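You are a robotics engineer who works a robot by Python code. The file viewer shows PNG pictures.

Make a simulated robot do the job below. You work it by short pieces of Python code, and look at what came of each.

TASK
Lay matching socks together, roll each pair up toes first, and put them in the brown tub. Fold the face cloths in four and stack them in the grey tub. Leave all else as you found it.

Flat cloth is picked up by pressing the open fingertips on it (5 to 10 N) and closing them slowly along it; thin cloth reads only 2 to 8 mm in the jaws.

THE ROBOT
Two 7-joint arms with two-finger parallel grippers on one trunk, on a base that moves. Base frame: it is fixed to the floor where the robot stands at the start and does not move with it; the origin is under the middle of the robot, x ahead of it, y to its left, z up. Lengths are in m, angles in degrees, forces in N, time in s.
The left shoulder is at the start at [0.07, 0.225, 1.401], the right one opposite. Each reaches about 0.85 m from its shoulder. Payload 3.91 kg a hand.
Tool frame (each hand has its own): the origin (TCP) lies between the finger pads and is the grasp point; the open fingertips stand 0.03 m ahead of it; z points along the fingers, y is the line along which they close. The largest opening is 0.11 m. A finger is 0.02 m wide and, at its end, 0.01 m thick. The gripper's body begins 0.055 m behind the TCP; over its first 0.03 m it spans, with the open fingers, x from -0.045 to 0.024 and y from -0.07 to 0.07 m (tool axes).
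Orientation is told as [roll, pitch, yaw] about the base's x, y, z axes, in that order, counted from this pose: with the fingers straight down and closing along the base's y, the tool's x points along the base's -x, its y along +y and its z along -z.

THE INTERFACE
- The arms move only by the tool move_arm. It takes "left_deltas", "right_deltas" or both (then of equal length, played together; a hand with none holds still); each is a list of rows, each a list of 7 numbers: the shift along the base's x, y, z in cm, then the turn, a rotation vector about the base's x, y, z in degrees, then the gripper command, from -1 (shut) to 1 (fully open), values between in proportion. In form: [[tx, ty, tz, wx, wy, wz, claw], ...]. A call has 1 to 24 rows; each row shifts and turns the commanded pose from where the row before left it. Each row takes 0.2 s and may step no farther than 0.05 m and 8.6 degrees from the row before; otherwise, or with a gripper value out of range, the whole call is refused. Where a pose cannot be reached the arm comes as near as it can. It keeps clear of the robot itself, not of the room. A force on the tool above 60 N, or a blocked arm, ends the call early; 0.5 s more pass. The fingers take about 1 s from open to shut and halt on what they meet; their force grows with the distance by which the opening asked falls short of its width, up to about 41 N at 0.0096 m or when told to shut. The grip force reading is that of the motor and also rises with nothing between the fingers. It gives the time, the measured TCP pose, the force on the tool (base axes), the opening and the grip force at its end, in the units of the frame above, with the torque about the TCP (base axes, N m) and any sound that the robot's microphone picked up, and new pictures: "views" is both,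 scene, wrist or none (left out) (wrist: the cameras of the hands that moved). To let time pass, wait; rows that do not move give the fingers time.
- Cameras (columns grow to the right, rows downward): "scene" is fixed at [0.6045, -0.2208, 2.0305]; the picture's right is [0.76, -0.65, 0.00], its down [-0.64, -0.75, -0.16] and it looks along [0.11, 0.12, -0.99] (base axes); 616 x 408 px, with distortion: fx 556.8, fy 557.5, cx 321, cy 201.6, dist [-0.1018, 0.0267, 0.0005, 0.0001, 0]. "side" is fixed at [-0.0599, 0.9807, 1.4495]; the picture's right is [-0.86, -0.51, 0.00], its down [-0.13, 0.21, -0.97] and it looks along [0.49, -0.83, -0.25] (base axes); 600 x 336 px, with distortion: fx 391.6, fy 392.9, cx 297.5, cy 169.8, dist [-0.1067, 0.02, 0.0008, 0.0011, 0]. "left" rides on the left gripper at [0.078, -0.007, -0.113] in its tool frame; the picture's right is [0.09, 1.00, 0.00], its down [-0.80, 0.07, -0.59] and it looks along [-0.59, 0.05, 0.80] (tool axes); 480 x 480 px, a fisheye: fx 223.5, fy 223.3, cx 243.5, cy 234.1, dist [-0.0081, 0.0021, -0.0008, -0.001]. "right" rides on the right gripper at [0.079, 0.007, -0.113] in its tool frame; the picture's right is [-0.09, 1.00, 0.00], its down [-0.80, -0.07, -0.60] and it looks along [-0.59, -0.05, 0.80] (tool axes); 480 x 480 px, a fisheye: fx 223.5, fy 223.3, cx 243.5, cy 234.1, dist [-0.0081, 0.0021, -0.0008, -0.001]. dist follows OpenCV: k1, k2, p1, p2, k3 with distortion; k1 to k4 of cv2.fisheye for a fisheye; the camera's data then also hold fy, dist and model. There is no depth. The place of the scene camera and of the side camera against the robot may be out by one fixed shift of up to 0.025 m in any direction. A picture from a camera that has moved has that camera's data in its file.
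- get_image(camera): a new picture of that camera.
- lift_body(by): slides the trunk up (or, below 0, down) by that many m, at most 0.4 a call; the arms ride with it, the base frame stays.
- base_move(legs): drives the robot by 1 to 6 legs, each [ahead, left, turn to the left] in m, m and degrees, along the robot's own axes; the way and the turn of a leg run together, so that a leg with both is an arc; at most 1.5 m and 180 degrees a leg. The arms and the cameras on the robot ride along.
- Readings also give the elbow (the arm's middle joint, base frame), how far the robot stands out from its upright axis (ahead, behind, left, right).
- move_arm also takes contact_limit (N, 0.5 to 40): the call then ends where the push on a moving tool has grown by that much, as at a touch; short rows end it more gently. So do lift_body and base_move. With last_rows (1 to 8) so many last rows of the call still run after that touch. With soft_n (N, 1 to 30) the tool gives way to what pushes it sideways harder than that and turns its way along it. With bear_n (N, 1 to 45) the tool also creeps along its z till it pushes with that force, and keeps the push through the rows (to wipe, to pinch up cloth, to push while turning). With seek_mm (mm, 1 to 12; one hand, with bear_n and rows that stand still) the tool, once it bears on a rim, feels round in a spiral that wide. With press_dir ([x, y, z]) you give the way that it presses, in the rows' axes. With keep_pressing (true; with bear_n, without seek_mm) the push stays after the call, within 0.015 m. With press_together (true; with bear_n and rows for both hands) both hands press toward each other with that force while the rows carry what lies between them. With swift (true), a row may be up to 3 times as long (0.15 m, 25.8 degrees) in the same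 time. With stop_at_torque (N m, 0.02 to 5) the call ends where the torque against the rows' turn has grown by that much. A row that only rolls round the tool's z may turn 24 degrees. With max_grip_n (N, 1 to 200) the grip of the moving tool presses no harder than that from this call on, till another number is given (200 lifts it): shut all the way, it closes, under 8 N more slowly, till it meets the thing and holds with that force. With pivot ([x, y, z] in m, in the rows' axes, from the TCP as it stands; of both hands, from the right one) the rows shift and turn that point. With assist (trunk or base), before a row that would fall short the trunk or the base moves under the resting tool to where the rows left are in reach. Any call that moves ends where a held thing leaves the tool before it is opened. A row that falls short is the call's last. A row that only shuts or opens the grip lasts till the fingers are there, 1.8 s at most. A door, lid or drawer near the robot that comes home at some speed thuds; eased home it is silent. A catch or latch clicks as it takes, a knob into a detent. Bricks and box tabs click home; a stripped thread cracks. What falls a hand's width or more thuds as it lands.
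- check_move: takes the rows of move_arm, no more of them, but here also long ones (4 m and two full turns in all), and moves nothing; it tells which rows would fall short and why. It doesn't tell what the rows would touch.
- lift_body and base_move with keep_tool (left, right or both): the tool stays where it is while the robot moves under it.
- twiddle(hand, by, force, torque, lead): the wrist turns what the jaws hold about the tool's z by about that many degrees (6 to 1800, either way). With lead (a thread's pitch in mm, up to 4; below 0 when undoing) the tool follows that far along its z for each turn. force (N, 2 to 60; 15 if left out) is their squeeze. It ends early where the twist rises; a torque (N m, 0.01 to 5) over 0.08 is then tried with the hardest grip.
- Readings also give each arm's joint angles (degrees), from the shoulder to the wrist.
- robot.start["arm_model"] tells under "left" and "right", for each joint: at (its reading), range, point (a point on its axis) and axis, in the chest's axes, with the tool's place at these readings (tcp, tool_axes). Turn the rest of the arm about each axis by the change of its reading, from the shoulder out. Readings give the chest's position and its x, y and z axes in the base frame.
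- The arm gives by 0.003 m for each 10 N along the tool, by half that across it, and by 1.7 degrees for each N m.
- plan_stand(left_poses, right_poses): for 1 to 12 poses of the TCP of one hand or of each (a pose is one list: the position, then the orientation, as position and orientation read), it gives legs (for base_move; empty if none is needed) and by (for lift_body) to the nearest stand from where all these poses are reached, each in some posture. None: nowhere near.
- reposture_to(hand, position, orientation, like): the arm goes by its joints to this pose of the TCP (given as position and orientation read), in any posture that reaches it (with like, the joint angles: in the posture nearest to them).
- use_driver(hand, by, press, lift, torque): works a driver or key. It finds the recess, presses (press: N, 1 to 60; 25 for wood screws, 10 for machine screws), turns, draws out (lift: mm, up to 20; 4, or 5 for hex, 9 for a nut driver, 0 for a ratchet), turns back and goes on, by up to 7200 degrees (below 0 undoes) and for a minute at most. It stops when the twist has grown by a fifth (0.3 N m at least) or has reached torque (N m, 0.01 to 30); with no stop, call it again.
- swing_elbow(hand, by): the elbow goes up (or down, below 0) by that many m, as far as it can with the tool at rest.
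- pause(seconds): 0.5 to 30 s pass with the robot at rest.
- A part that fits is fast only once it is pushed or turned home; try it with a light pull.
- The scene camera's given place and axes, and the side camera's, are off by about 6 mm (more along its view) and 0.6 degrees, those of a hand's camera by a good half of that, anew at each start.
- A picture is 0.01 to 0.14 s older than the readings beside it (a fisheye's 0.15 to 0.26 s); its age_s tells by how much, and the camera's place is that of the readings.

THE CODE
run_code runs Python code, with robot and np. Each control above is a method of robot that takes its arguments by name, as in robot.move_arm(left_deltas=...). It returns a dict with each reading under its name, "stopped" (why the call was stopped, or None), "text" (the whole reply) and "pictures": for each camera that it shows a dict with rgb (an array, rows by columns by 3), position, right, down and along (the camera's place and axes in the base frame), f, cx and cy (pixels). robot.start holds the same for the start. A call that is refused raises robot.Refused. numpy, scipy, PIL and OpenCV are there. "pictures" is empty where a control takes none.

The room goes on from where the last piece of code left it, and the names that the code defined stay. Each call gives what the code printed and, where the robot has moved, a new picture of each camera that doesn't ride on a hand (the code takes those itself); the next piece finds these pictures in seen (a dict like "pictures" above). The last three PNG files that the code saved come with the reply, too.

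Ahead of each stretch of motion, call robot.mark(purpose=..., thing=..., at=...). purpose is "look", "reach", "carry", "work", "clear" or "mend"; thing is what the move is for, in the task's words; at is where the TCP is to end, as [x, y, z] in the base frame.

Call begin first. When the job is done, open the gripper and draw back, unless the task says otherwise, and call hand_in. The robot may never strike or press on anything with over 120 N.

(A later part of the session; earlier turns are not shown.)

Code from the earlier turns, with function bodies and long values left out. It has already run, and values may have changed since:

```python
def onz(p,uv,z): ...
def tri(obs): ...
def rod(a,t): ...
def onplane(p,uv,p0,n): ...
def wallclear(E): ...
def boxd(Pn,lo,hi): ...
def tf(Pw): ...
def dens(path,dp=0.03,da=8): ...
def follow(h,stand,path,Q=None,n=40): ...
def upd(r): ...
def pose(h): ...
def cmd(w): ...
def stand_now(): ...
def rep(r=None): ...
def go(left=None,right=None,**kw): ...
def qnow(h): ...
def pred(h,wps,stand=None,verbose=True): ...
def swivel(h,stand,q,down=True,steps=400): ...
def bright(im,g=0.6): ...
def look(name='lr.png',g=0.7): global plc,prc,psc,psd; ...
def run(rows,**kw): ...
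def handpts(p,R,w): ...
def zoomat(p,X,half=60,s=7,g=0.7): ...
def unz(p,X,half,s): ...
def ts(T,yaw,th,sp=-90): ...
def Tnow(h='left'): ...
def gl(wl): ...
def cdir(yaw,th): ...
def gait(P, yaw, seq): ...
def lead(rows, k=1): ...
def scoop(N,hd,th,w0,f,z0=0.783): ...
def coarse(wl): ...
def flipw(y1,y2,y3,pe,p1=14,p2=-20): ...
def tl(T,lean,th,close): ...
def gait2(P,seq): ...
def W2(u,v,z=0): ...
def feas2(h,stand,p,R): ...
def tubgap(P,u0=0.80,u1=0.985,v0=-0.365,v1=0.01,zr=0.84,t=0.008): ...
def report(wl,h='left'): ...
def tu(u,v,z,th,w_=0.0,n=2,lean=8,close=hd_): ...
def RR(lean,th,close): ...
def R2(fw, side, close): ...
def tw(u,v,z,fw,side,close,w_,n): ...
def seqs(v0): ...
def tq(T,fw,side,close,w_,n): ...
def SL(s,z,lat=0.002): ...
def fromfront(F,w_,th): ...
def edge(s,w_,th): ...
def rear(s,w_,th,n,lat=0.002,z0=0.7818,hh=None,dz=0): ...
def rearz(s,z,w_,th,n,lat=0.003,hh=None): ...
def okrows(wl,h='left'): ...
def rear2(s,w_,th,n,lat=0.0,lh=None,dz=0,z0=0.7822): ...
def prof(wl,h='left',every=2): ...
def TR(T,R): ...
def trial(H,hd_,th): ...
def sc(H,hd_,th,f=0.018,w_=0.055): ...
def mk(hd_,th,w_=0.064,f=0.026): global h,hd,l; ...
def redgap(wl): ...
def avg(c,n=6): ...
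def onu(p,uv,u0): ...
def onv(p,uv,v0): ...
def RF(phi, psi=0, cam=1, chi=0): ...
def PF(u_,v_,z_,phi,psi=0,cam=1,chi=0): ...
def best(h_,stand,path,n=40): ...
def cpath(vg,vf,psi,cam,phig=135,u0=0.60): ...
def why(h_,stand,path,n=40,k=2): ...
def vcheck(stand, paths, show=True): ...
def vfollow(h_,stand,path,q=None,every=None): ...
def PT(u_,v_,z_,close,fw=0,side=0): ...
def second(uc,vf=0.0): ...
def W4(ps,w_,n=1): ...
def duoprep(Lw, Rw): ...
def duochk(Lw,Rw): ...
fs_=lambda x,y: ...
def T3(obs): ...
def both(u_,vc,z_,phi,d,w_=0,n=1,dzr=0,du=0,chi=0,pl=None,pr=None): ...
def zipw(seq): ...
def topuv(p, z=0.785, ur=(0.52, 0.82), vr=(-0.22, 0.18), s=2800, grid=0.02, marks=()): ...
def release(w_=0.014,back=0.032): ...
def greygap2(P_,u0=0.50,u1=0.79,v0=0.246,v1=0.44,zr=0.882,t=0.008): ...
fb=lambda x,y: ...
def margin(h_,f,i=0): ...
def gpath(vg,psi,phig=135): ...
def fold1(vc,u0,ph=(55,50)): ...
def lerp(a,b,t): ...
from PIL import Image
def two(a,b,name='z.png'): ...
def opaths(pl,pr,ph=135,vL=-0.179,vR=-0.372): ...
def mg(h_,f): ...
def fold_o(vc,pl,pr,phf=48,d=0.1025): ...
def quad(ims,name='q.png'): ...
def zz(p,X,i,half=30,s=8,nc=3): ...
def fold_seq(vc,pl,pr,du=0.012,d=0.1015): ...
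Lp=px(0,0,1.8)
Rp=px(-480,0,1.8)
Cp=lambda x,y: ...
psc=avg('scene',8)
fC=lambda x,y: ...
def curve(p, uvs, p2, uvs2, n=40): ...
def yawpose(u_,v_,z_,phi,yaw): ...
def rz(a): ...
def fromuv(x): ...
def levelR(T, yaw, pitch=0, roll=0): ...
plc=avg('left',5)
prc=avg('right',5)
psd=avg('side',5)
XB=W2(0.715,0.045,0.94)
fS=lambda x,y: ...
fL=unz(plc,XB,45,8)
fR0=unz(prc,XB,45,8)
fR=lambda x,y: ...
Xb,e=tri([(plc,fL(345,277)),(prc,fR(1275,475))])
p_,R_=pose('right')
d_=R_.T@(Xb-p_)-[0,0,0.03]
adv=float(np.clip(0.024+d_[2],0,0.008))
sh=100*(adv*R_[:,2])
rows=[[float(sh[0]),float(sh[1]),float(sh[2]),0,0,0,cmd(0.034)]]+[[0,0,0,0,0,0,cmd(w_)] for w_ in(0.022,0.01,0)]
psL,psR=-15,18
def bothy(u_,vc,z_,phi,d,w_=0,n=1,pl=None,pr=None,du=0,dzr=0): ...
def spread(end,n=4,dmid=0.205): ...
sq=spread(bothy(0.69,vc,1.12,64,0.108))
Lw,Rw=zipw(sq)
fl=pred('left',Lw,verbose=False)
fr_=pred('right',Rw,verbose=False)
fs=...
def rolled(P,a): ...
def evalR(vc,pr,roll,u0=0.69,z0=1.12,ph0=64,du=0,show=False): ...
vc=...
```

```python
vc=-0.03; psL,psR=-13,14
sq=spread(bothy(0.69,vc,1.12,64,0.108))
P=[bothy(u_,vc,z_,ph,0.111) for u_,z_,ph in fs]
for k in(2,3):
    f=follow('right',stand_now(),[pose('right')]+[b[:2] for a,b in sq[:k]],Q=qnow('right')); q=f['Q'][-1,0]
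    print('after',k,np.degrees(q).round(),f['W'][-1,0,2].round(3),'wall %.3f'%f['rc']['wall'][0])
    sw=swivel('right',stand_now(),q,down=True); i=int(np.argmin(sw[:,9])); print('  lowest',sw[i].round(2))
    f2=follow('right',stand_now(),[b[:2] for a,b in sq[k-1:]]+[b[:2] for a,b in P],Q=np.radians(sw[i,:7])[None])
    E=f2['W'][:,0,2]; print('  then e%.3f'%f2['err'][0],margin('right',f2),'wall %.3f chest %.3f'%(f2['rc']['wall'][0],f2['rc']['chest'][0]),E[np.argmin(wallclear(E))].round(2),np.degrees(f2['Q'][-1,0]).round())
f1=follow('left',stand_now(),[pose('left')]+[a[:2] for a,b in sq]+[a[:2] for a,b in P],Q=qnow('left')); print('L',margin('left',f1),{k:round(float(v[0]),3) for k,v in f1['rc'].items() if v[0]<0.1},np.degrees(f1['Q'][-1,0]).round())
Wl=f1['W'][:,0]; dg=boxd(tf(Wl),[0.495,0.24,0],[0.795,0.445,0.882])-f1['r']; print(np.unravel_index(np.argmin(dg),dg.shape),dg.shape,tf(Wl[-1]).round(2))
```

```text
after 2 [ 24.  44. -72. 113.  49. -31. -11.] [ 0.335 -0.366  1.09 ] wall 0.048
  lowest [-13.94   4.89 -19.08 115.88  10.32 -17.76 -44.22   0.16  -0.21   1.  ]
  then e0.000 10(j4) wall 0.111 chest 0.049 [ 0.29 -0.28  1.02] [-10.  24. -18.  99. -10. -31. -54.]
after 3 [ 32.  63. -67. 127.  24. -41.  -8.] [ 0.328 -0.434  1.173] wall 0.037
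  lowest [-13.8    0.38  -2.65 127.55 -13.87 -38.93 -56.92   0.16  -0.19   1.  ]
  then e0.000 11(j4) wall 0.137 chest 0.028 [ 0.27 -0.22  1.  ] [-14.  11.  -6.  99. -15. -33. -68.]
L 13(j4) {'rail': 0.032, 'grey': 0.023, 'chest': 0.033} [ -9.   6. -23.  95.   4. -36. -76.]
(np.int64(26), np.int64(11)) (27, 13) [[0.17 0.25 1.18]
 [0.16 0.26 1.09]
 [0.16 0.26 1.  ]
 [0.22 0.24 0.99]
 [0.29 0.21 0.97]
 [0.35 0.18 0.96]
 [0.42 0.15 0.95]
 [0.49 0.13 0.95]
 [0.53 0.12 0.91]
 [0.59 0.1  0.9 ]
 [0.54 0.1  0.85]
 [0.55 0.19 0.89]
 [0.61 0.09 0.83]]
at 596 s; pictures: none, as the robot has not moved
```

```python
sq=spread(bothy(0.69,vc,1.12,64,0.108),n=5)
f=follow('right',stand_now(),[pose('right')]+[b[:2] for a,b in sq[:2]],Q=qnow('right')); q=f['Q'][-1,0]
sw=swivel('right',stand_now(),q,down=True); i=int(np.argmin(sw[:,9]))
f2=follow('right',stand_now(),[b[:2] for a,b in sq[1:]]+[b[:2] for a,b in P],Q=np.radians(sw[i,:7])[None])
print('first part wall %.3f'%f['rc']['wall'][0],f['W'][-1,0,2].round(3),'lowest',sw[i,7:].round(3),'then wall %.3f'%f2['rc']['wall'][0],margin('right',f2))
Lw,Rw=zipw(sq[:2]); ok=duochk(Lw,Rw)
robot.mark(purpose='work',thing='yellow face cloth, spread by two corners',at=list(sq[-1][1][0]))
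if ok and f['rc']['wall'][0]>0.055 and f2['rc']['wall'][0]>0.06: go(left=Lw,right=Rw)
look()
```

```text
first part wall 0.065 [ 0.334 -0.327  1.062] lowest [ 0.177 -0.21   0.999] then wall 0.089 10(j4)
pred left err 0.0000 [ 57.  24. -70. 109.  38. -92. -50.] el [0.38 0.39 1.15] {'wall': 0.384, 'rail': 0.032, 'postL': 0.315, 'back': 0.305, 'grey': 0.217, 'brown': 0.307, 'chest': 0.125}
pred right err 0.0000 [ 23.  35. -72. 106.  55. -26.  -8.] el [ 0.33 -0.33  1.06] {'wall': 0.065, 'rail': 0.206, 'postL': 0.334, 'back': 0.364, 'grey': 0.115, 'brown': 0.141, 'chest': 0.0}
 rows 6 handgap 0.106 grey 0.307 0.113 tub 0.307 0.133 low 1.130 0.846 handwall 0.290
 check: every row is in reach
  text: ["left joints allow a turn about the tool's z of: [200.0, -30.0]", "right joints allow a turn about the tool's z of: [210.0, -180.0]", 'stops so far: 1, the hardest at 101 N']
  left [0.6976, 0.145, 1.1782] [62.5, -2.5, -73.2] F [-1.3, -0.3, 2.8] w 0.0027 g 41.0 q [58.9, 24.6, -71.0, 109.6, 37.5, -93.2, -48.2] el [0.385, 0.396, 1.157]
  right [0.6691, 0.0154, 1.0122] [-83.4, -55.6, 98.9] F [2.0, -1.3, 0.6] w 0.0031 g 17.8 q [22.3, 34.6, -71.9, 106.2, 55.2, -26.1, -9.1] el [0.329, -0.328, 1.061]
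  t 597.8 stand (0.1136, 0.0276, 7.1, 1.2967)
at 600 s; pictures: scene, side, lr.png
```

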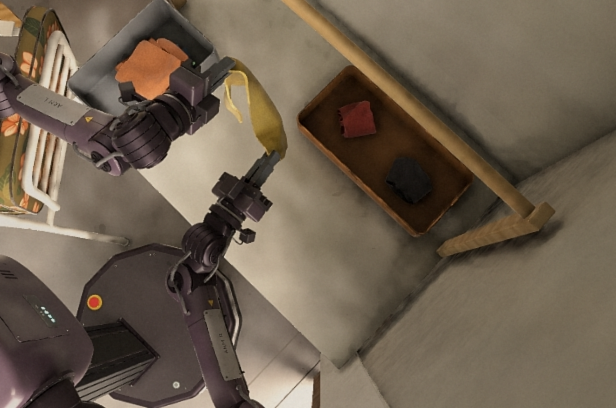

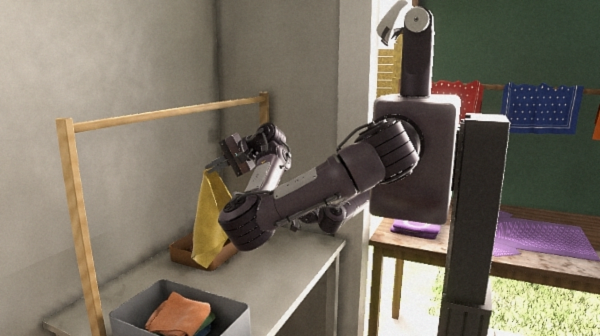

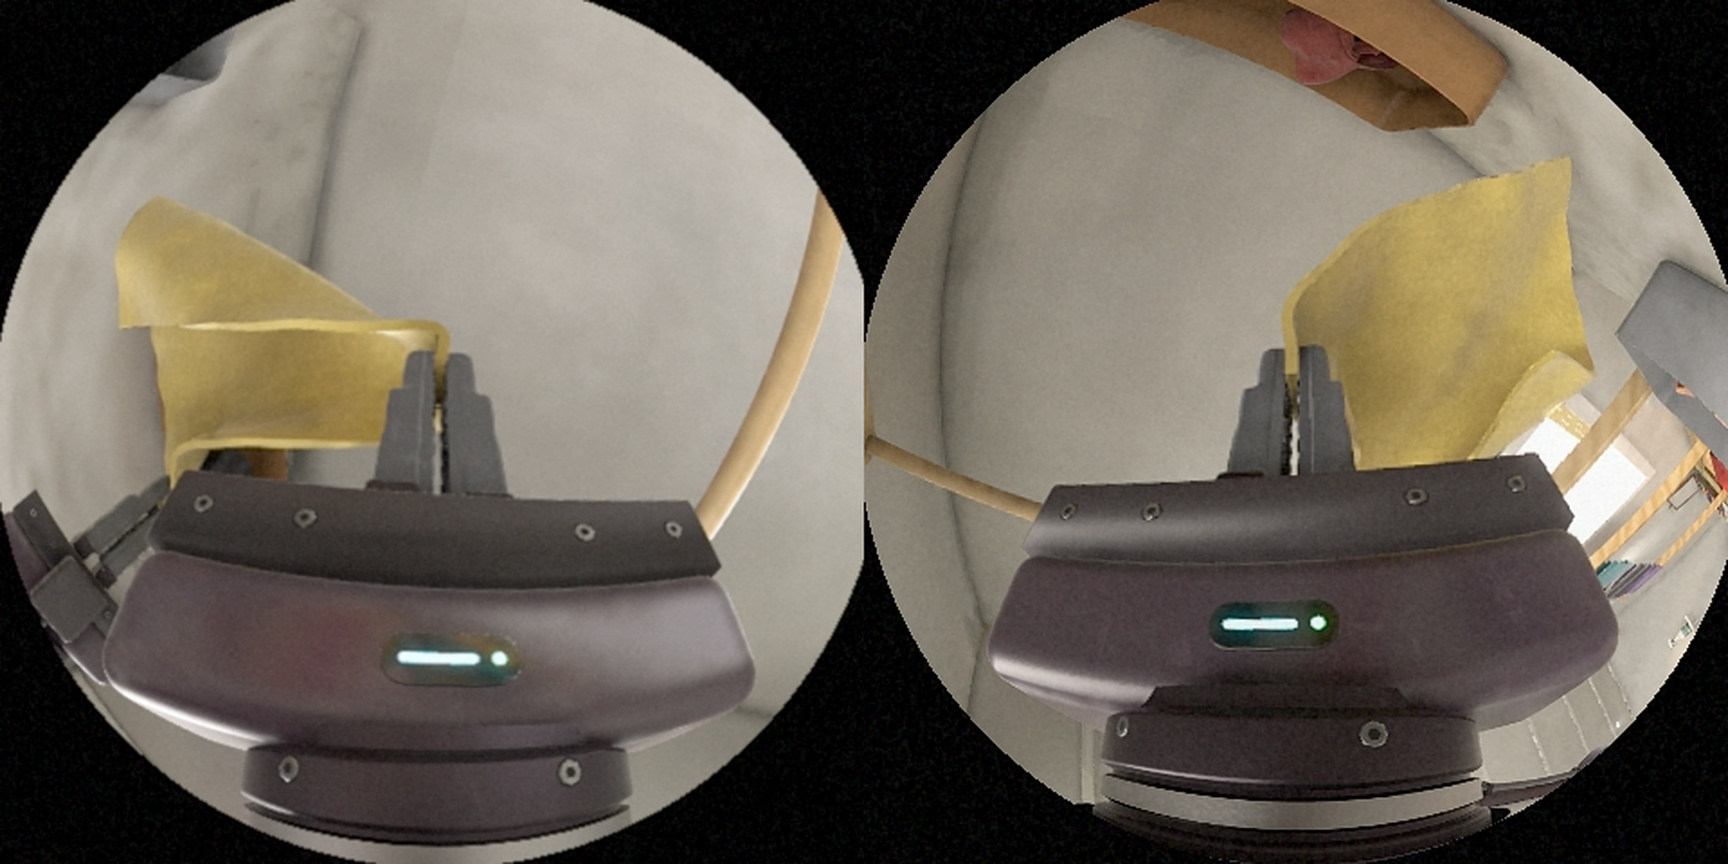

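```python
r=upd(robot.swing_elbow(hand='right',by=-0.06)); rep(r)
Lw,Rw=zipw(sq[2:]); ok=duochk(Lw,Rw)
f2=follow('right',stand_now(),[pose('right')]+[b[:2] for a,b in sq[2:]]+[b[:2] for a,b in P],Q=qnow('right')); print('wall %.3f'%f2['rc']['wall'][0],margin('right',f2))
```

```text
text: ['stops so far: 1, the hardest at 101 N']
  left [0.6967, 0.1454, 1.1787] [62.6, -2.5, -73.2] F [-1.3, -0.2, 2.5] w 0.0027 g 41.0 q [58.9, 24.6, -70.9, 109.6, 37.5, -93.3, -48.3] el [0.386, 0.396, 1.1571]
  right [0.6689, 0.0157, 1.013] [-83.5, -55.7, 99.4] F [2.2, -2.0, 1.1] w 0.0031 g 17.3 q [-2.9, 17.7, -38.6, 108.9, 31.8, -14.3, -26.8] el [0.219, -0.265, 1.006]
  t 603.1 stand (0.1136, 0.0276, 7.1, 1.2961)
pred left err 0.0000 [ 10.  11. -28. 125.  10. -66. -75.] el [0.22 0.32 1.01] {'wall': 0.437, 'rail': 0.079, 'postL': 0.31, 'back': 0.354, 'grey': 0.182, 'brown': 0.317, 'chest': 0.069}
pred right err 0.0000 [ 15.  48. -16. 129. -37. -49.  -8.] el [ 0.31 -0.39  1.1 ] {'wall': 0.05, 'rail': 0.131, 'postL': 0.474, 'back': 0.398, 'grey': 0.257, 'brown': 0.202, 'chest': 0.089}
 rows 9 handgap 0.103 grey 0.242 0.262 tub 0.300 0.188 low 1.091 0.923 handwall 0.168
 check: every row is in reach
wall 0.050 9(j4)
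at 604 s; pictures: scene, side
```

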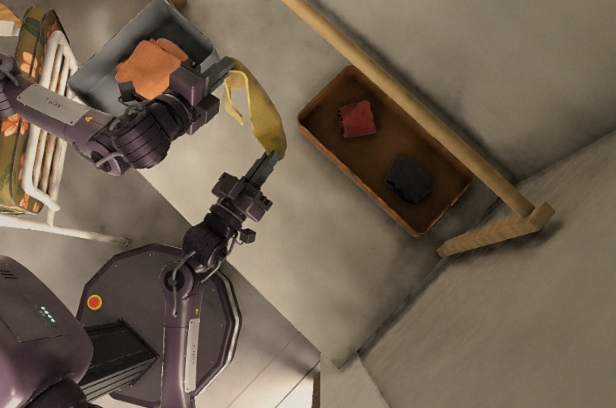

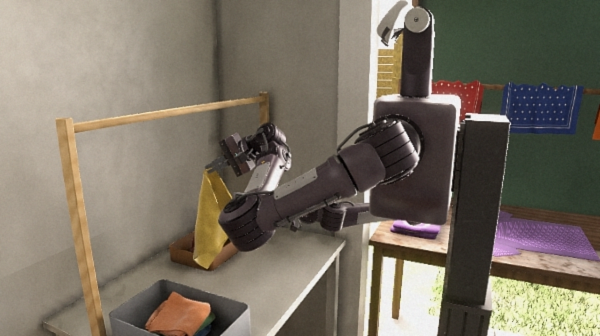

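```python
psR=9
sq2=spread(bothy(0.69,vc,1.12,64,0.108),n=3)
# keep the left hand's way level: no second arch
sq2=[((a[0]-np.array([0,0,0.02*np.sin(np.pi*(k+1)/3)]),)+a[1:],(b[0]-np.array([0,0,0.02*np.sin(np.pi*(k+1)/3)]),)+b[1:]) for k,(a,b) in enumerate(sq2)]
for a,b in sq2: print(tf(a[0]+0.03*a[1][:,2]).round(3),tf(b[0]+0.03*b[1][:,2]).round(3))
P=[bothy(u_,vc,z_,ph,0.111) for u_,z_,ph in fs]
Lw,Rw=zipw(sq2); ok=duochk(Lw,Rw)
f2=follow('right',stand_now(),[pose('right')]+[b[:2] for a,b in sq2]+[b[:2] for a,b in P],Q=qnow('right')); print('wall %.3f'%f2['rc']['wall'][0],margin('right',f2))
if ok and f2['rc']['wall'][0]>0.055: go(left=Lw,right=Rw)
look()
```

```text
[0.716 0.075 1.155] [ 0.688 -0.093  1.043]
[0.697 0.077 1.136] [ 0.683 -0.122  1.076]
[0.69  0.078 1.12 ] [ 0.69  -0.138  1.12 ]
pred left err 0.0000 [ 10.  11. -28. 125.   9. -66. -74.] el [0.22 0.32 1.01] {'wall': 0.437, 'rail': 0.079, 'postL': 0.31, 'back': 0.354, 'grey': 0.18, 'brown': 0.317, 'chest': 0.07}
pred right err 0.0000 [ 12.  38. -14. 130. -34. -59. -20.] el [ 0.3  -0.36  1.07] {'wall': 0.076, 'rail': 0.132, 'postL': 0.474, 'back': 0.398, 'grey': 0.257, 'brown': 0.202, 'chest': 0.089}
 rows 9 handgap 0.101 grey 0.242 0.262 tub 0.300 0.188 low 1.091 0.923 handwall 0.180
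 check: every row is in reach
wall 0.076 9(j4)
  text: ["left joints allow a turn about the tool's z of: [250.0, -50.0]", "right joints allow a turn about the tool's z of: [120.0, -190.0]", 'stops so far: 1, the hardest at 101 N']
  left [0.6511, 0.1552, 1.1325] [64.8, -5.7, -95.5] F [0.3, 0.2, 2.4] w 0.0027 g 40.8 q [10.2, 12.2, -28.9, 125.6, 10.8, -65.9, -74.2] el [0.219, 0.323, 1.009]
  right [0.6753, -0.072, 1.132] [-64.3, -3.8, 104.2] F [1.4, -0.3, 0.3] w 0.0031 g 17.1 q [12.0, 37.9, -13.9, 129.9, -34.0, -59.3, -19.6] el [0.298, -0.357, 1.066]
  t 606.2 stand (0.1136, 0.0276, 7.1, 1.296)
at 608 s; pictures: scene, side, lr.png
```

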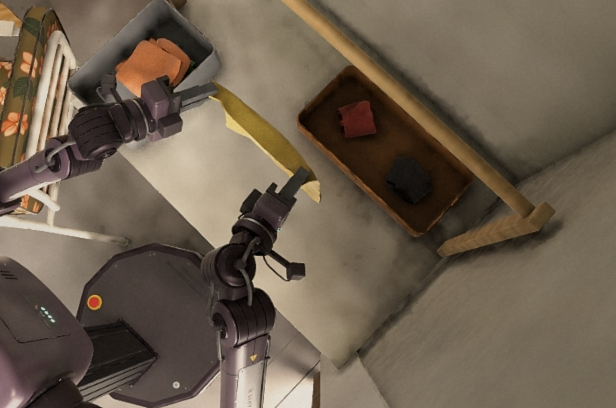

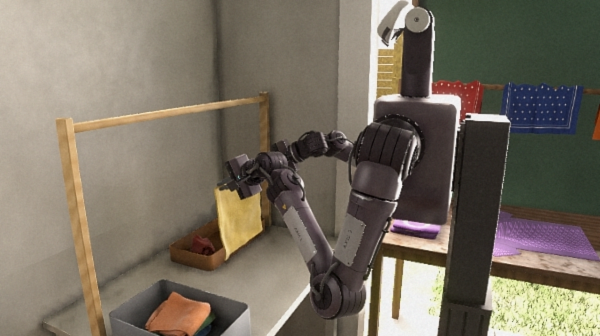

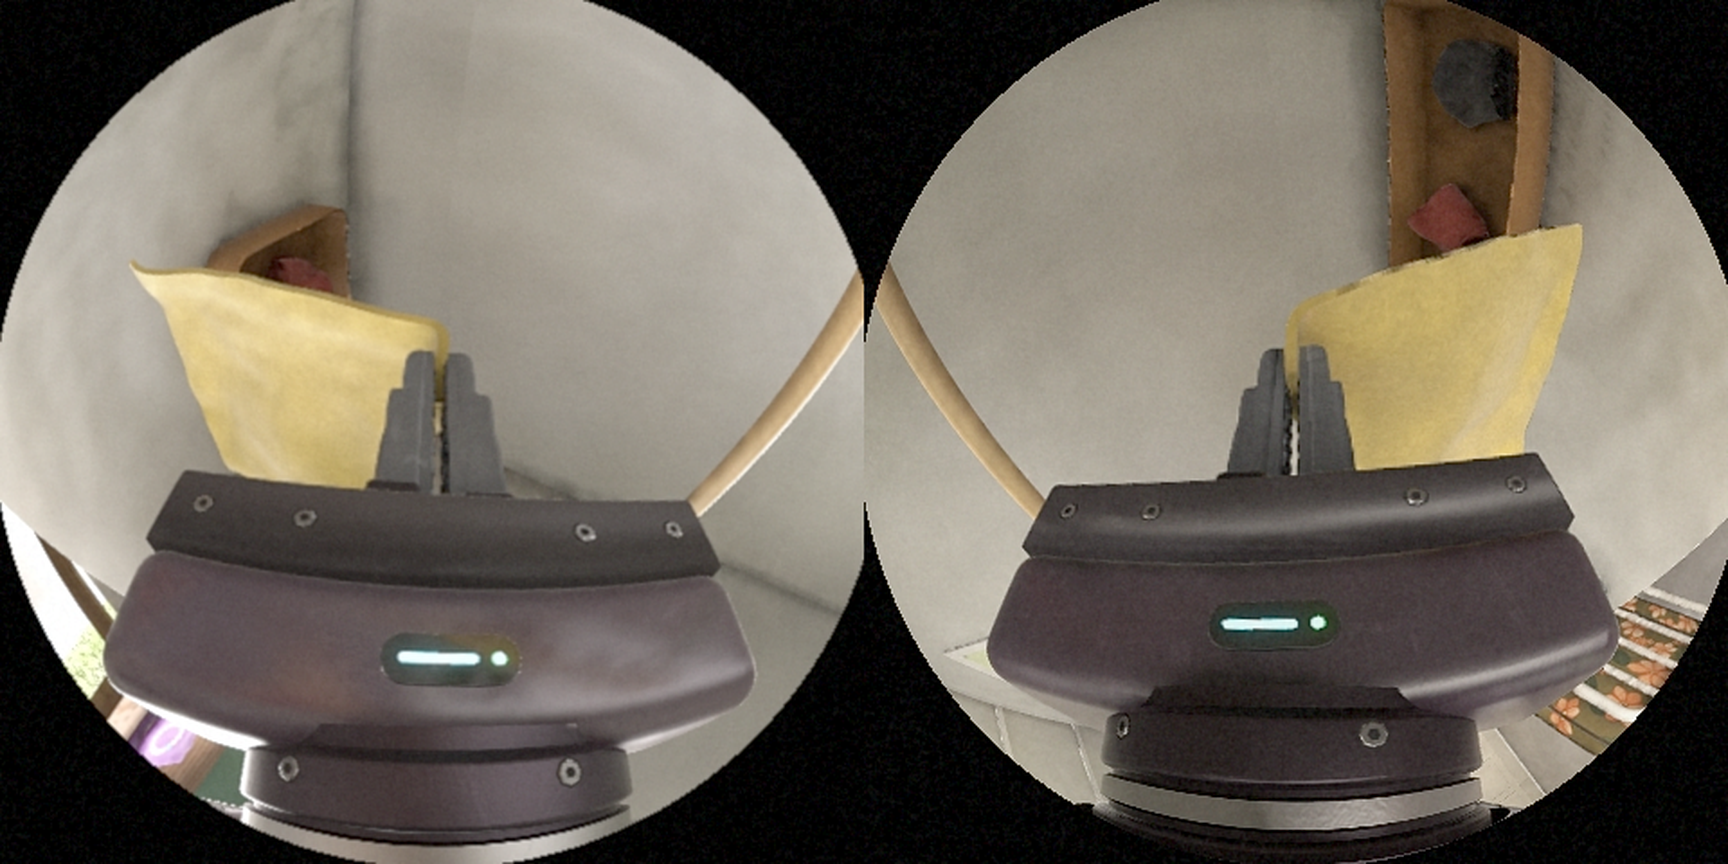

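```python
Xh=W2(0.70,-0.03,1.05)
two(zoomat(psd,Xh,55,8),zoomat(psc,Xh,88,5))
print('D',T3([(plc,Lp(132,262)),(psd,(226.5,260))]))
print('A',T3([(prc,Rp(1581,226)),(psc,(320,203))]))
```

```text
D (array([0.6807, 0.0827, 0.8865]), [array([-0.5,  0.7]), array([-0.3, -0. ])])
A (array([ 0.6964, -0.1707,  0.8988]), [array([-0. , -0.2]), array([-0.1, -0.1])])
at 608 s; pictures: z.png
```

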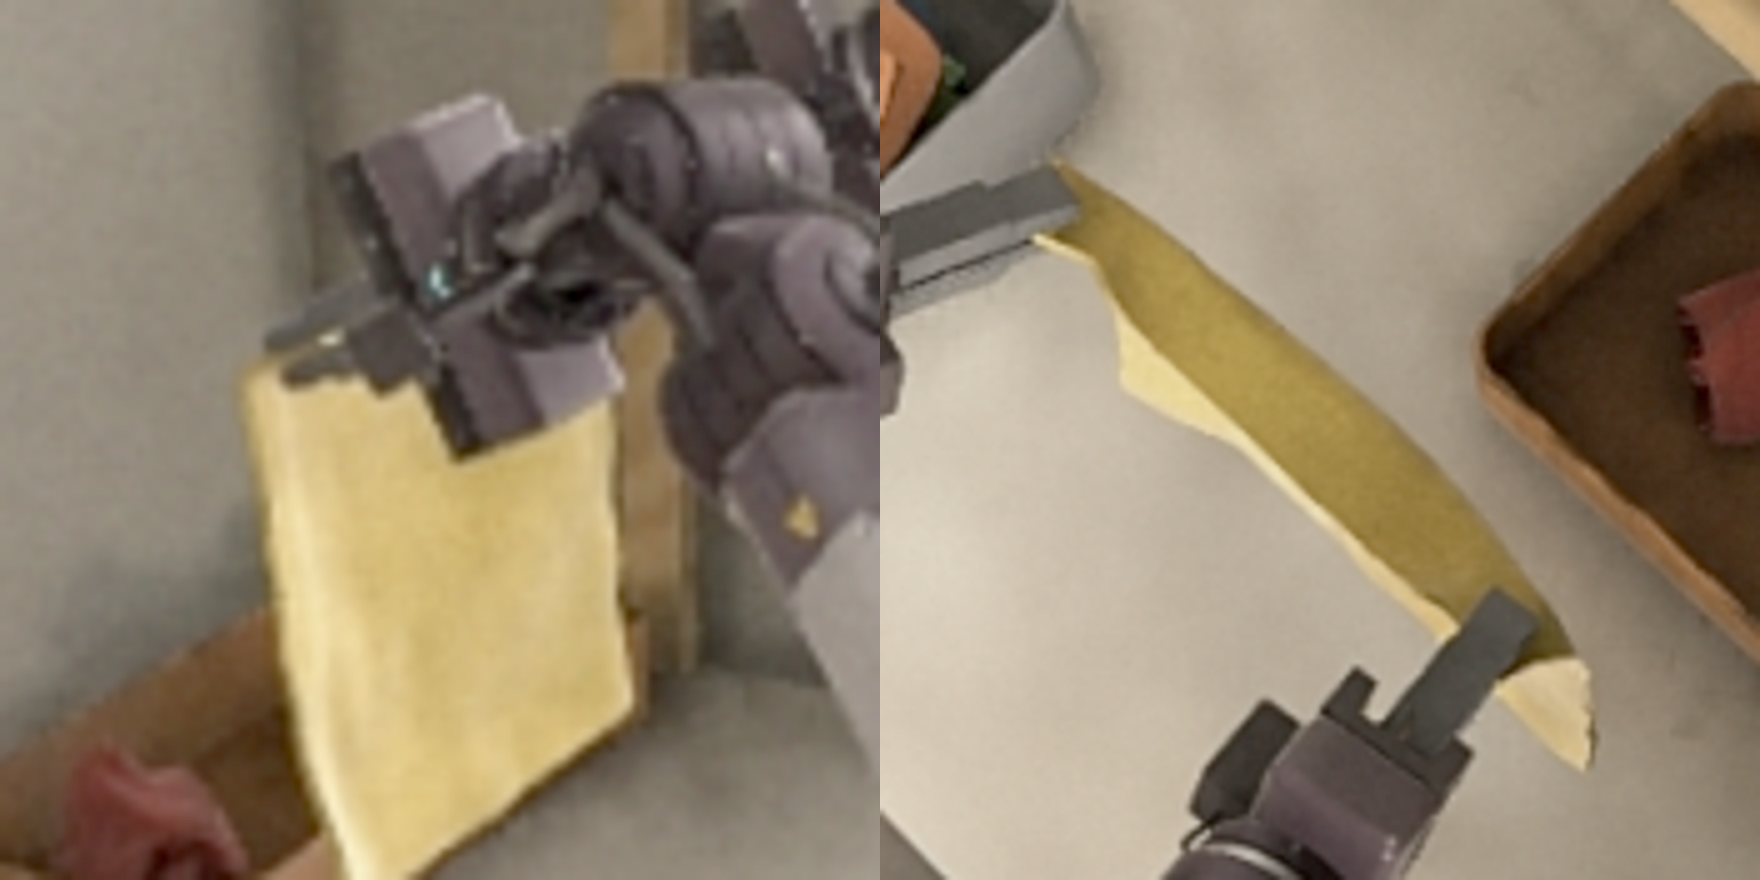

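```python
vc=-0.022; psL,psR=-11,9
A=[bothy(0.655,-0.026,1.085,57,0.11,0,2,dzr=-0.005),bothy(0.624,vc,1.045,51,0.111,0,2,dzr=-0.009),bothy(0.62,vc,1.018,50,0.111,0,2,dzr=-0.009)]
B=[bothy(u_,vc,z_,ph,0.111,0,3,dzr=-0.008) for u_,z_,ph in[(0.667,0.985,50),(0.722,0.94,49),(0.757,0.907,48)]]
Cc=[bothy(u_,vc,z_,ph,0.111,0,2) for u_,z_,ph in[(0.732,0.895,48),(0.697,0.862,48),(0.667,0.823,48),(0.648,0.802,48)]]
print('grey at the end %.3f'%boxd(tf(handpts(*Cc[-1][0][:2],0.014)),[0.497,0.243,0],[0.795,0.445,0.882]).min())
Lw,Rw=zipw(A+B); ok=duochk(Lw,Rw); f2=pred('right',Rw,verbose=False); print(margin('left',pred('left',Lw,verbose=False)),margin('right',f2))
robot.mark(purpose='work',thing='yellow face cloth, first fold',at=list(Cc[-1][0][0]))
if ok and f2['rc']['wall'][0]>0.05: go(left=Lw,right=Rw)
look()
```

```text
grey at the end 0.024
pred left err 0.0000 [ 11.   1. -19.  91.  -2. -52. -74.] el [0.23 0.27 1.01] {'wall': 0.495, 'rail': 0.131, 'postL': 0.253, 'back': 0.324, 'grey': 0.095, 'brown': 0.124, 'chest': 0.037}
pred right err 0.0000 [ 18.  31. -32.  94. -18. -45. -33.] el [ 0.33 -0.32  1.05] {'wall': 0.075, 'rail': 0.132, 'postL': 0.54, 'back': 0.325, 'grey': 0.345, 'brown': 0.092, 'chest': 0.134}
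 rows 15 handgap 0.161 grey 0.085 0.346 tub 0.105 0.070 low 0.897 0.889 handwall 0.179
 check: every row is in reach
14(j4) 11(j4)
  text: ["left joints allow a turn about the tool's z of: [230.0, -20.0]", "right joints allow a turn about the tool's z of: [110.0, -220.0]", 'stops so far: 1, the hardest at 101 N']
  left [0.7212, 0.1738, 0.9262] [48.3, -7.2, -92.0] F [0.6, -0.8, 1.2] w 0.0027 g 41.1 q [10.1, 1.5, -18.5, 92.0, -1.3, -52.3, -73.9] el [0.227, 0.271, 1.004]
  right [0.746, -0.056, 0.9189] [-48.4, -6.0, 103.1] F [0.3, 0.2, 0.1] w 0.0031 g 17.1 q [18.0, 30.7, -31.7, 94.5, -18.1, -45.3, -33.1] el [0.322, -0.318, 1.051]
  t 612.1 stand (0.1136, 0.0276, 7.1, 1.2958)
at 612 s; pictures: scene, side, lr.png
```

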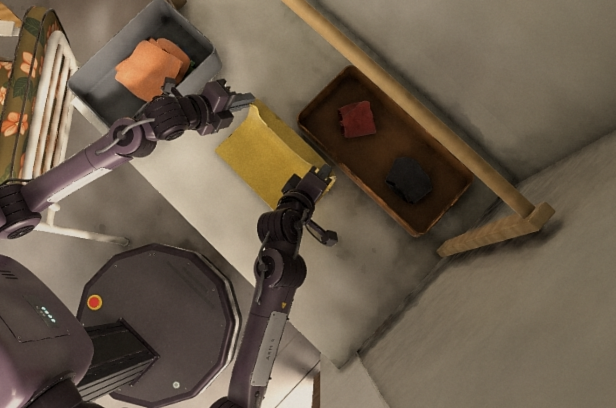

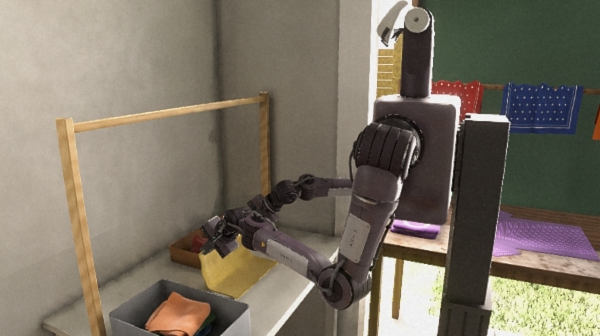

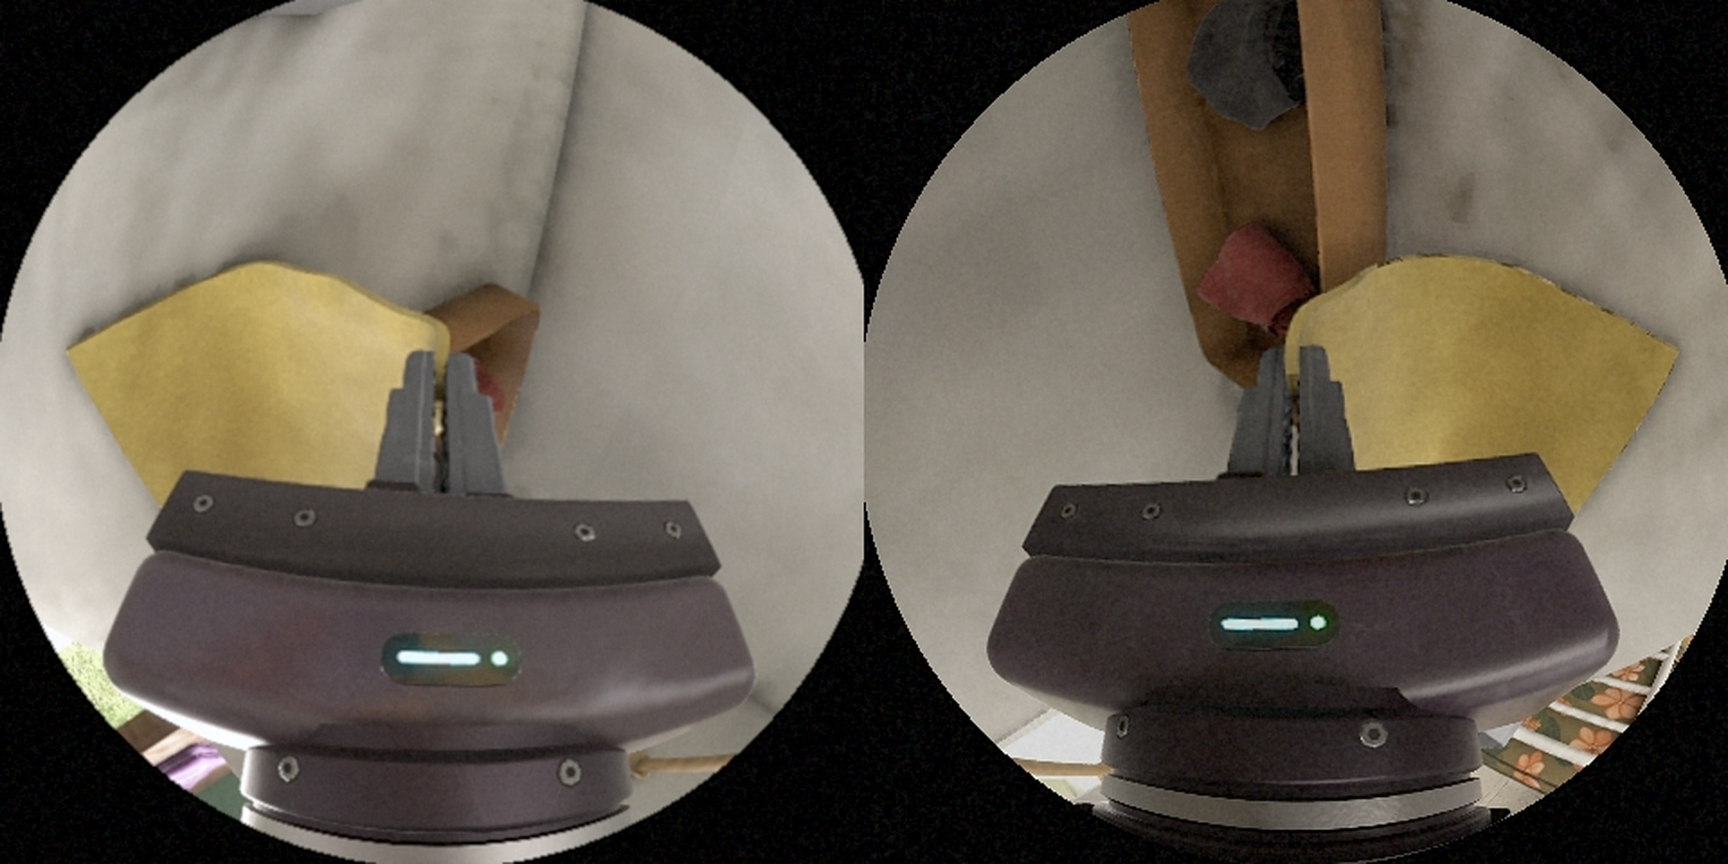

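```python
print('D',tf(onz(plc,Lp(66,349),0.784)),tf(onz(psc,(216,152),0.784)))
print('A',tf(onz(prc,Rp(1679,350),0.784)),tf(onz(psd,(277.5,262.5),0.784)))
print('L edge',tf(onz(plc,Lp(150,303),0.784)),tf(onz(plc,Lp(220,272),0.784)),'R edge',tf(onz(prc,Rp(1600,305),0.784)),tf(onz(prc,Rp(1530,272),0.784)))
print('near edge',tf(onz(plc,Lp(110,432),0.784)),tf(onz(plc,Lp(158,503),0.784)),tf(onz(prc,Rp(1630,435),0.784)),tf(onz(prc,Rp(1578,508),0.784)))
def intool(h_,p,uv):
    p_,R_=pose(h_); X=onplane(p,uv,p_,R_[:,1])[0]; return (R_.T@(X-p_)-[0,0,0.03]).round(4)
plc=avg('left',4); prc=avg('right',4)
two(zoomat(plc,Tnow('left'),50,8),zoomat(prc,Tnow('right'),50,8))
```

```text
D [[0.6286 0.1065 0.784 ]] [[0.6291 0.1016 0.784 ]]
A [[ 0.6221 -0.1515  0.784 ]] [[ 0.6213 -0.1397  0.784 ]]
L edge [[0.6787 0.1057 0.784 ]] [[0.7199 0.105  0.784 ]] R edge [[ 0.6675 -0.1522  0.784 ]] [[ 0.707  -0.1531  0.784 ]]
near edge [[0.6269 0.0482 0.784 ]] [[ 0.625  -0.0239  0.784 ]] [[ 0.6234 -0.0936  0.784 ]] [[ 0.6245 -0.0217  0.784 ]]
at 612 s; pictures: z.png
```

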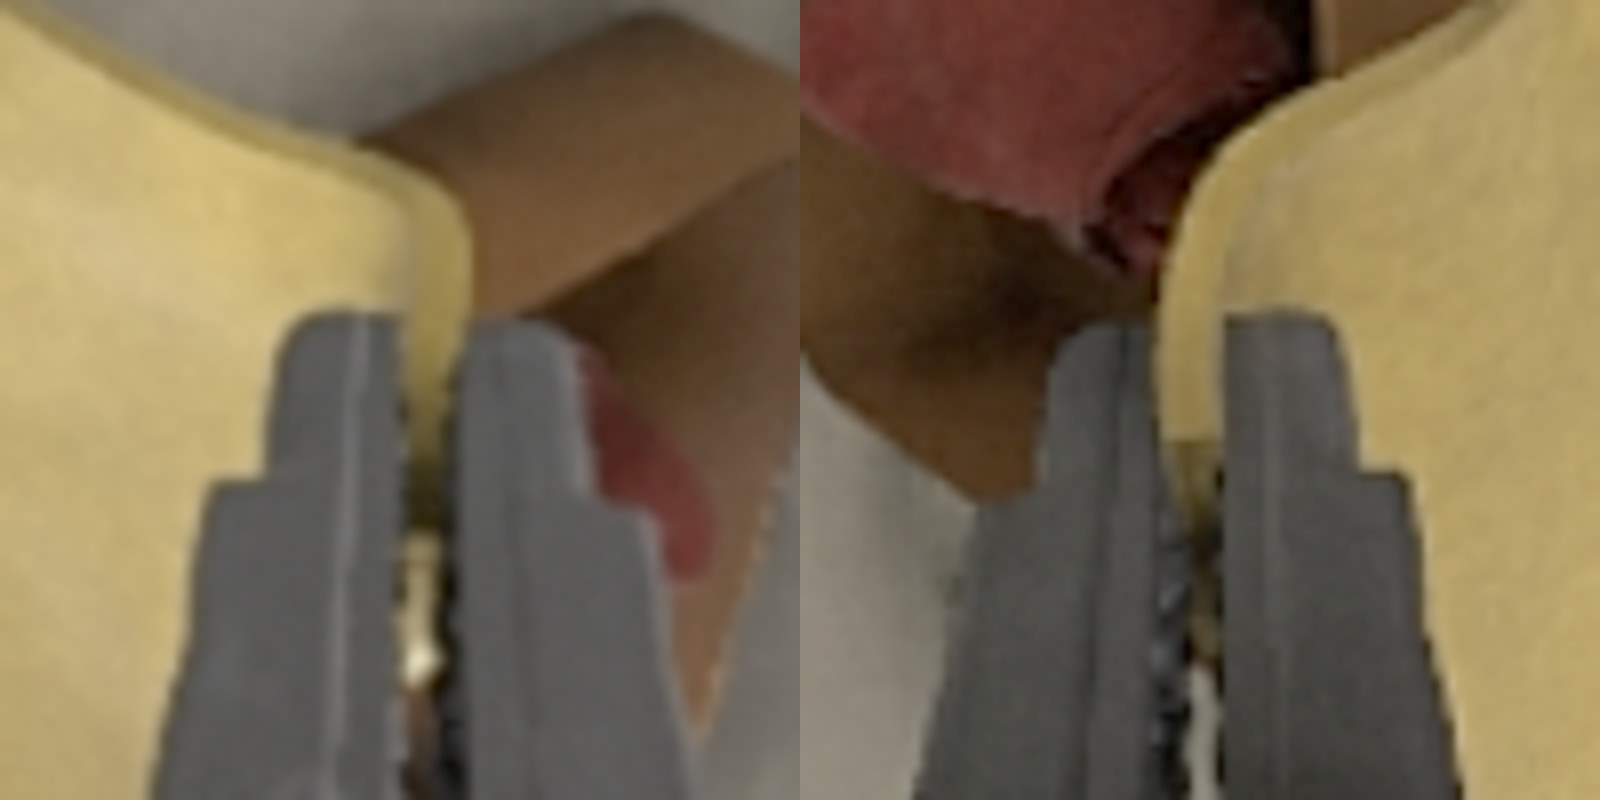

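```python
vc=-0.020
Cc=[bothy(u_,vc,z_,ph,d_,0,2,du=du_,dzr=dz_) for u_,z_,ph,d_,du_,dz_ in[(0.73,0.896,48,0.112,0.001,-0.005),(0.694,0.862,48,0.113,0.002,-0.002),(0.664,0.823,48,0.113,0.003,0),(0.647,0.802,47,0.113,0.003,0)]]
Lw,Rw=zipw(Cc); ok=duochk(Lw,Rw)
if ok: go(left=Lw,right=Rw)
look()
```

```text
pred left err 0.0000 [ -8.   7. -24.  95.   6. -38. -75.] el [0.13 0.29 1.  ] {'wall': 0.503, 'rail': 0.162, 'postL': 0.252, 'back': 0.324, 'grey': 0.016, 'brown': 0.123, 'chest': 0.036}
pred right err 0.0000 [  1.  38. -42. 100.   5. -37. -39.] el [ 0.25 -0.36  1.05] {'wall': 0.078, 'rail': 0.169, 'postL': 0.539, 'back': 0.324, 'grey': 0.34, 'brown': 0.092, 'chest': 0.133}
 rows 8 handgap 0.162 grey 0.020 0.344 tub 0.105 0.070 low 0.792 0.792 handwall 0.185
 check: every row is in reach
  text: ["left joints allow a turn about the tool's z of: [220.0, -40.0]", "right joints allow a turn about the tool's z of: [140.0, -200.0]", 'stops so far: 1, the hardest at 101 N']
  left [0.6136, 0.1666, 0.8222] [47.6, -7.7, -92.2] F [-0.2, -3.4, 2.2] w 0.0027 g 41.3 q [-8.1, 7.5, -23.5, 95.9, 5.0, -37.6, -74.5] el [0.129, 0.289, 0.998]
  right [0.6333, -0.0696, 0.8223] [-47.5, -6.4, 102.9] F [0.9, 1.4, 0.1] w 0.0031 g 17.2 q [1.9, 38.2, -42.2, 100.2, 4.7, -36.9, -39.3] el [0.252, -0.357, 1.053]
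  t 614.3 stand (0.1136, 0.0276, 7.1, 1.2962)
at 615 s; pictures: scene, side, lr.png
```

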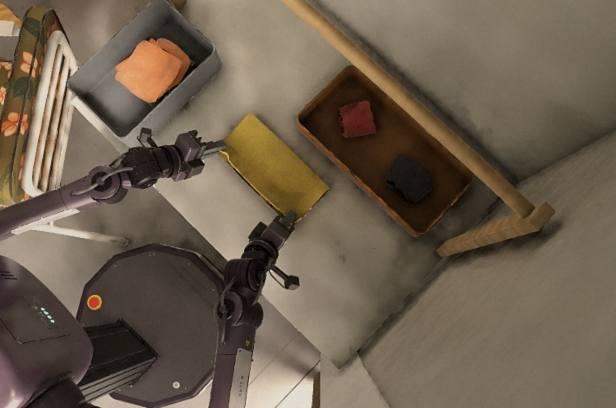

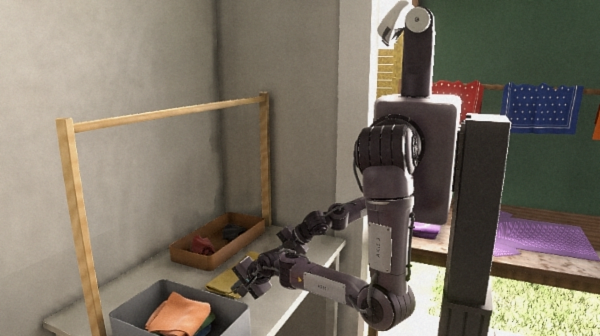

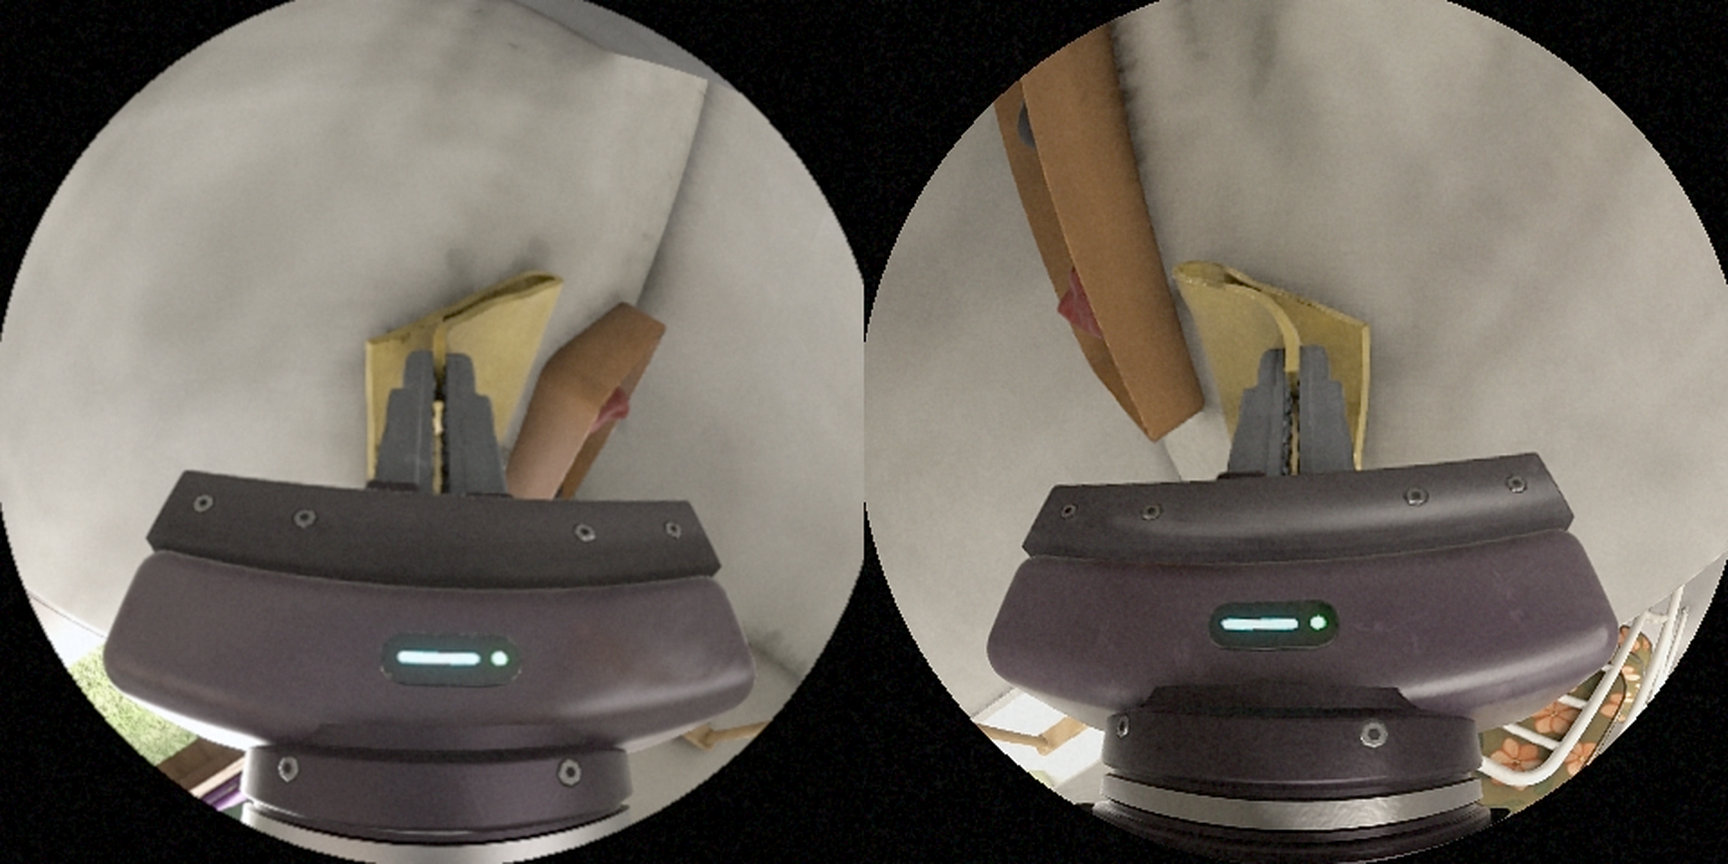

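```python
relL,relR=release(0.014,0.036); ok=duochk(relL,relR)
robot.mark(purpose='clear',thing='yellow face cloth',at=list(relL[-1][0]))
if ok: go(left=relL,right=relR)
look(); psc=avg('scene',6)
Image.fromarray(np.asarray(bright(topuv(psc,z=0.79,ur=(0.58,0.81),vr=(-0.19,0.15),s=3600,grid=0.02),0.8)).astype(np.uint8)).save('ot.png')
for cl in(-84,96):
  for fw in(3,6):
    mid=(cl+6.2)/2
    path=[pose('left'),PT(0.655,0.04,0.855,mid,24,5),PT(0.688,-0.023,0.83,cl,fw),PT(0.688,-0.023,0.79,cl,fw),PT(0.688,-0.023,0.90,cl,fw+2),PT(0.69,-0.01,0.96,cl,12),PT(0.73,0.09,1.01,cl*0.8,26),PT(0.745,0.19,1.045,mid,38),PT(0.753,0.305,1.045,6.2,38),PT(0.75,0.32,0.99,6.2,32),PT(0.625,0.32,0.89,6.2,32)]
    f=follow('left',stand_now(),path,Q=qnow('left')); d=dens(path)
    print(cl,fw,'e%.3f'%f['err'][0],margin('left',f),okrows(W4(path[1:],0.03,1))[1][:160])
    if fw==3:
        for j in range(0,len(d),7): print('     ',tf(d[j][0]+0.03*d[j][1][:,2]).round(2),np.degrees(f['Q'][j,0]).round().astype(int).tolist(),tf(f['W'][j,0,2]).round(2))
```

```text
pred left err 0.0000 [-13.  10. -24. 103.   6. -40. -75.] el [0.1 0.3 1. ] {'wall': 0.509, 'rail': 0.306, 'postL': 0.318, 'back': 0.431, 'grey': 0.015, 'brown': 0.177, 'chest': 0.058}
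pred right err 0.0000 [ -3.  43. -42. 108.   7. -39. -39.] el [ 0.24 -0.38  1.07] {'wall': 0.113, 'rail': 0.31, 'postL': 0.572, 'back': 0.437, 'grey': 0.34, 'brown': 0.162, 'chest': 0.155}
 rows 4 handgap 0.168 grey 0.018 0.345 tub 0.157 0.142 low 0.787 0.787 handwall 0.180
 check: every row is in reach
  text: ["left joints allow a turn about the tool's z of: [210.0, -40.0]", "right joints allow a turn about the tool's z of: [150.0, -200.0]", 'stops so far: 1, the hardest at 101 N']
  left [0.583, 0.1695, 0.8408] [47.5, -7.6, -92.2] F [-0.4, -0.4, 0.5] w 0.0136 g 0.0 q [-14.0, 9.1, -23.3, 104.0, 6.3, -39.9, -75.8] el [0.098, 0.294, 1.003]
  right [0.6036, -0.0776, 0.8406] [-47.4, -6.4, 102.3] F [1.3, -1.0, 0.5] w 0.0139 g 0.0 q [-2.8, 42.6, -41.8, 108.1, 7.7, -39.5, -39.1] el [0.235, -0.378, 1.066]
  t 616.2 stand (0.1136, 0.0276, 7.1, 1.2962)
-84 3 e0.000 6(j2) every row is in reach
      [0.62 0.1  0.82] [-14, 9, -23, 103, 6, -40, -76] [0.13 0.28 1.  ]
      [0.66 0.03 0.85] [15, 1, -30, 88, -14, -80, -98] [0.28 0.24 1.01]
      [ 0.69 -0.02  0.81] [39, -14, -25, 43, -29, -81, -125] [0.38 0.16 1.09]
      [ 0.69 -0.01  0.94] [34, -16, -18, 70, -36, -101, -122] [0.36 0.16 1.07]
      [0.74 0.14 1.03] [26, -2, -9, 98, -32, -93, -109] [0.33 0.23 1.04]
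      [0.75 0.29 1.04] [23, -3, 11, 103, -16, -88, -93] [0.32 0.23 1.03]
      [0.67 0.32 0.92] [5, -7, 19, 108, -17, -80, -94] [0.23 0.21 1.  ]
-84 6 e0.000 7(j2) every row is in reach
96 3 e0.000 2(j2) left hand would fall short: row 5, 6, 7, 8, 9, 10 (row 5: the arm would meet the robot's body; short by 0.047 m and 6.0 degrees; another posture of the arm reac
      [0.62 0.1  0.82] [-14, 9, -23, 103, 6, -40, -76] [0.13 0.28 1.  ]
      [0.66 0.04 0.86] [9, -11, -30, 88, 47, -73, -63] [0.25 0.18 1.01]
      [ 0.69 -0.02  0.83] [35, -21, -25, 48, 29, -85, 2] [0.36 0.13 1.08]
      [ 0.69 -0.02  0.92] [34, -15, -33, 67, 26, -99, 9] [0.36 0.16 1.07]
      [0.73 0.12 1.02] [28, 2, -25, 96, 14, -95, -15] [0.34 0.25 1.04]
      [0.75 0.27 1.04] [22, -2, 7, 104, -17, -88, -67] [0.31 0.24 1.03]
      [0.69 0.32 0.94] [10, -5, 20, 105, -28, -82, -83] [0.25 0.23 1.  ]
96 6 e0.000 2(j2) left hand would fall short: row 5, 6, 7, 8, 9, 10 (row 5: the arm would meet the robot's body; short by 0.041 m and 3.0 degrees; another posture of the arm reac
at 616 s; pictures: scene, side, lr.png, ot.png
```

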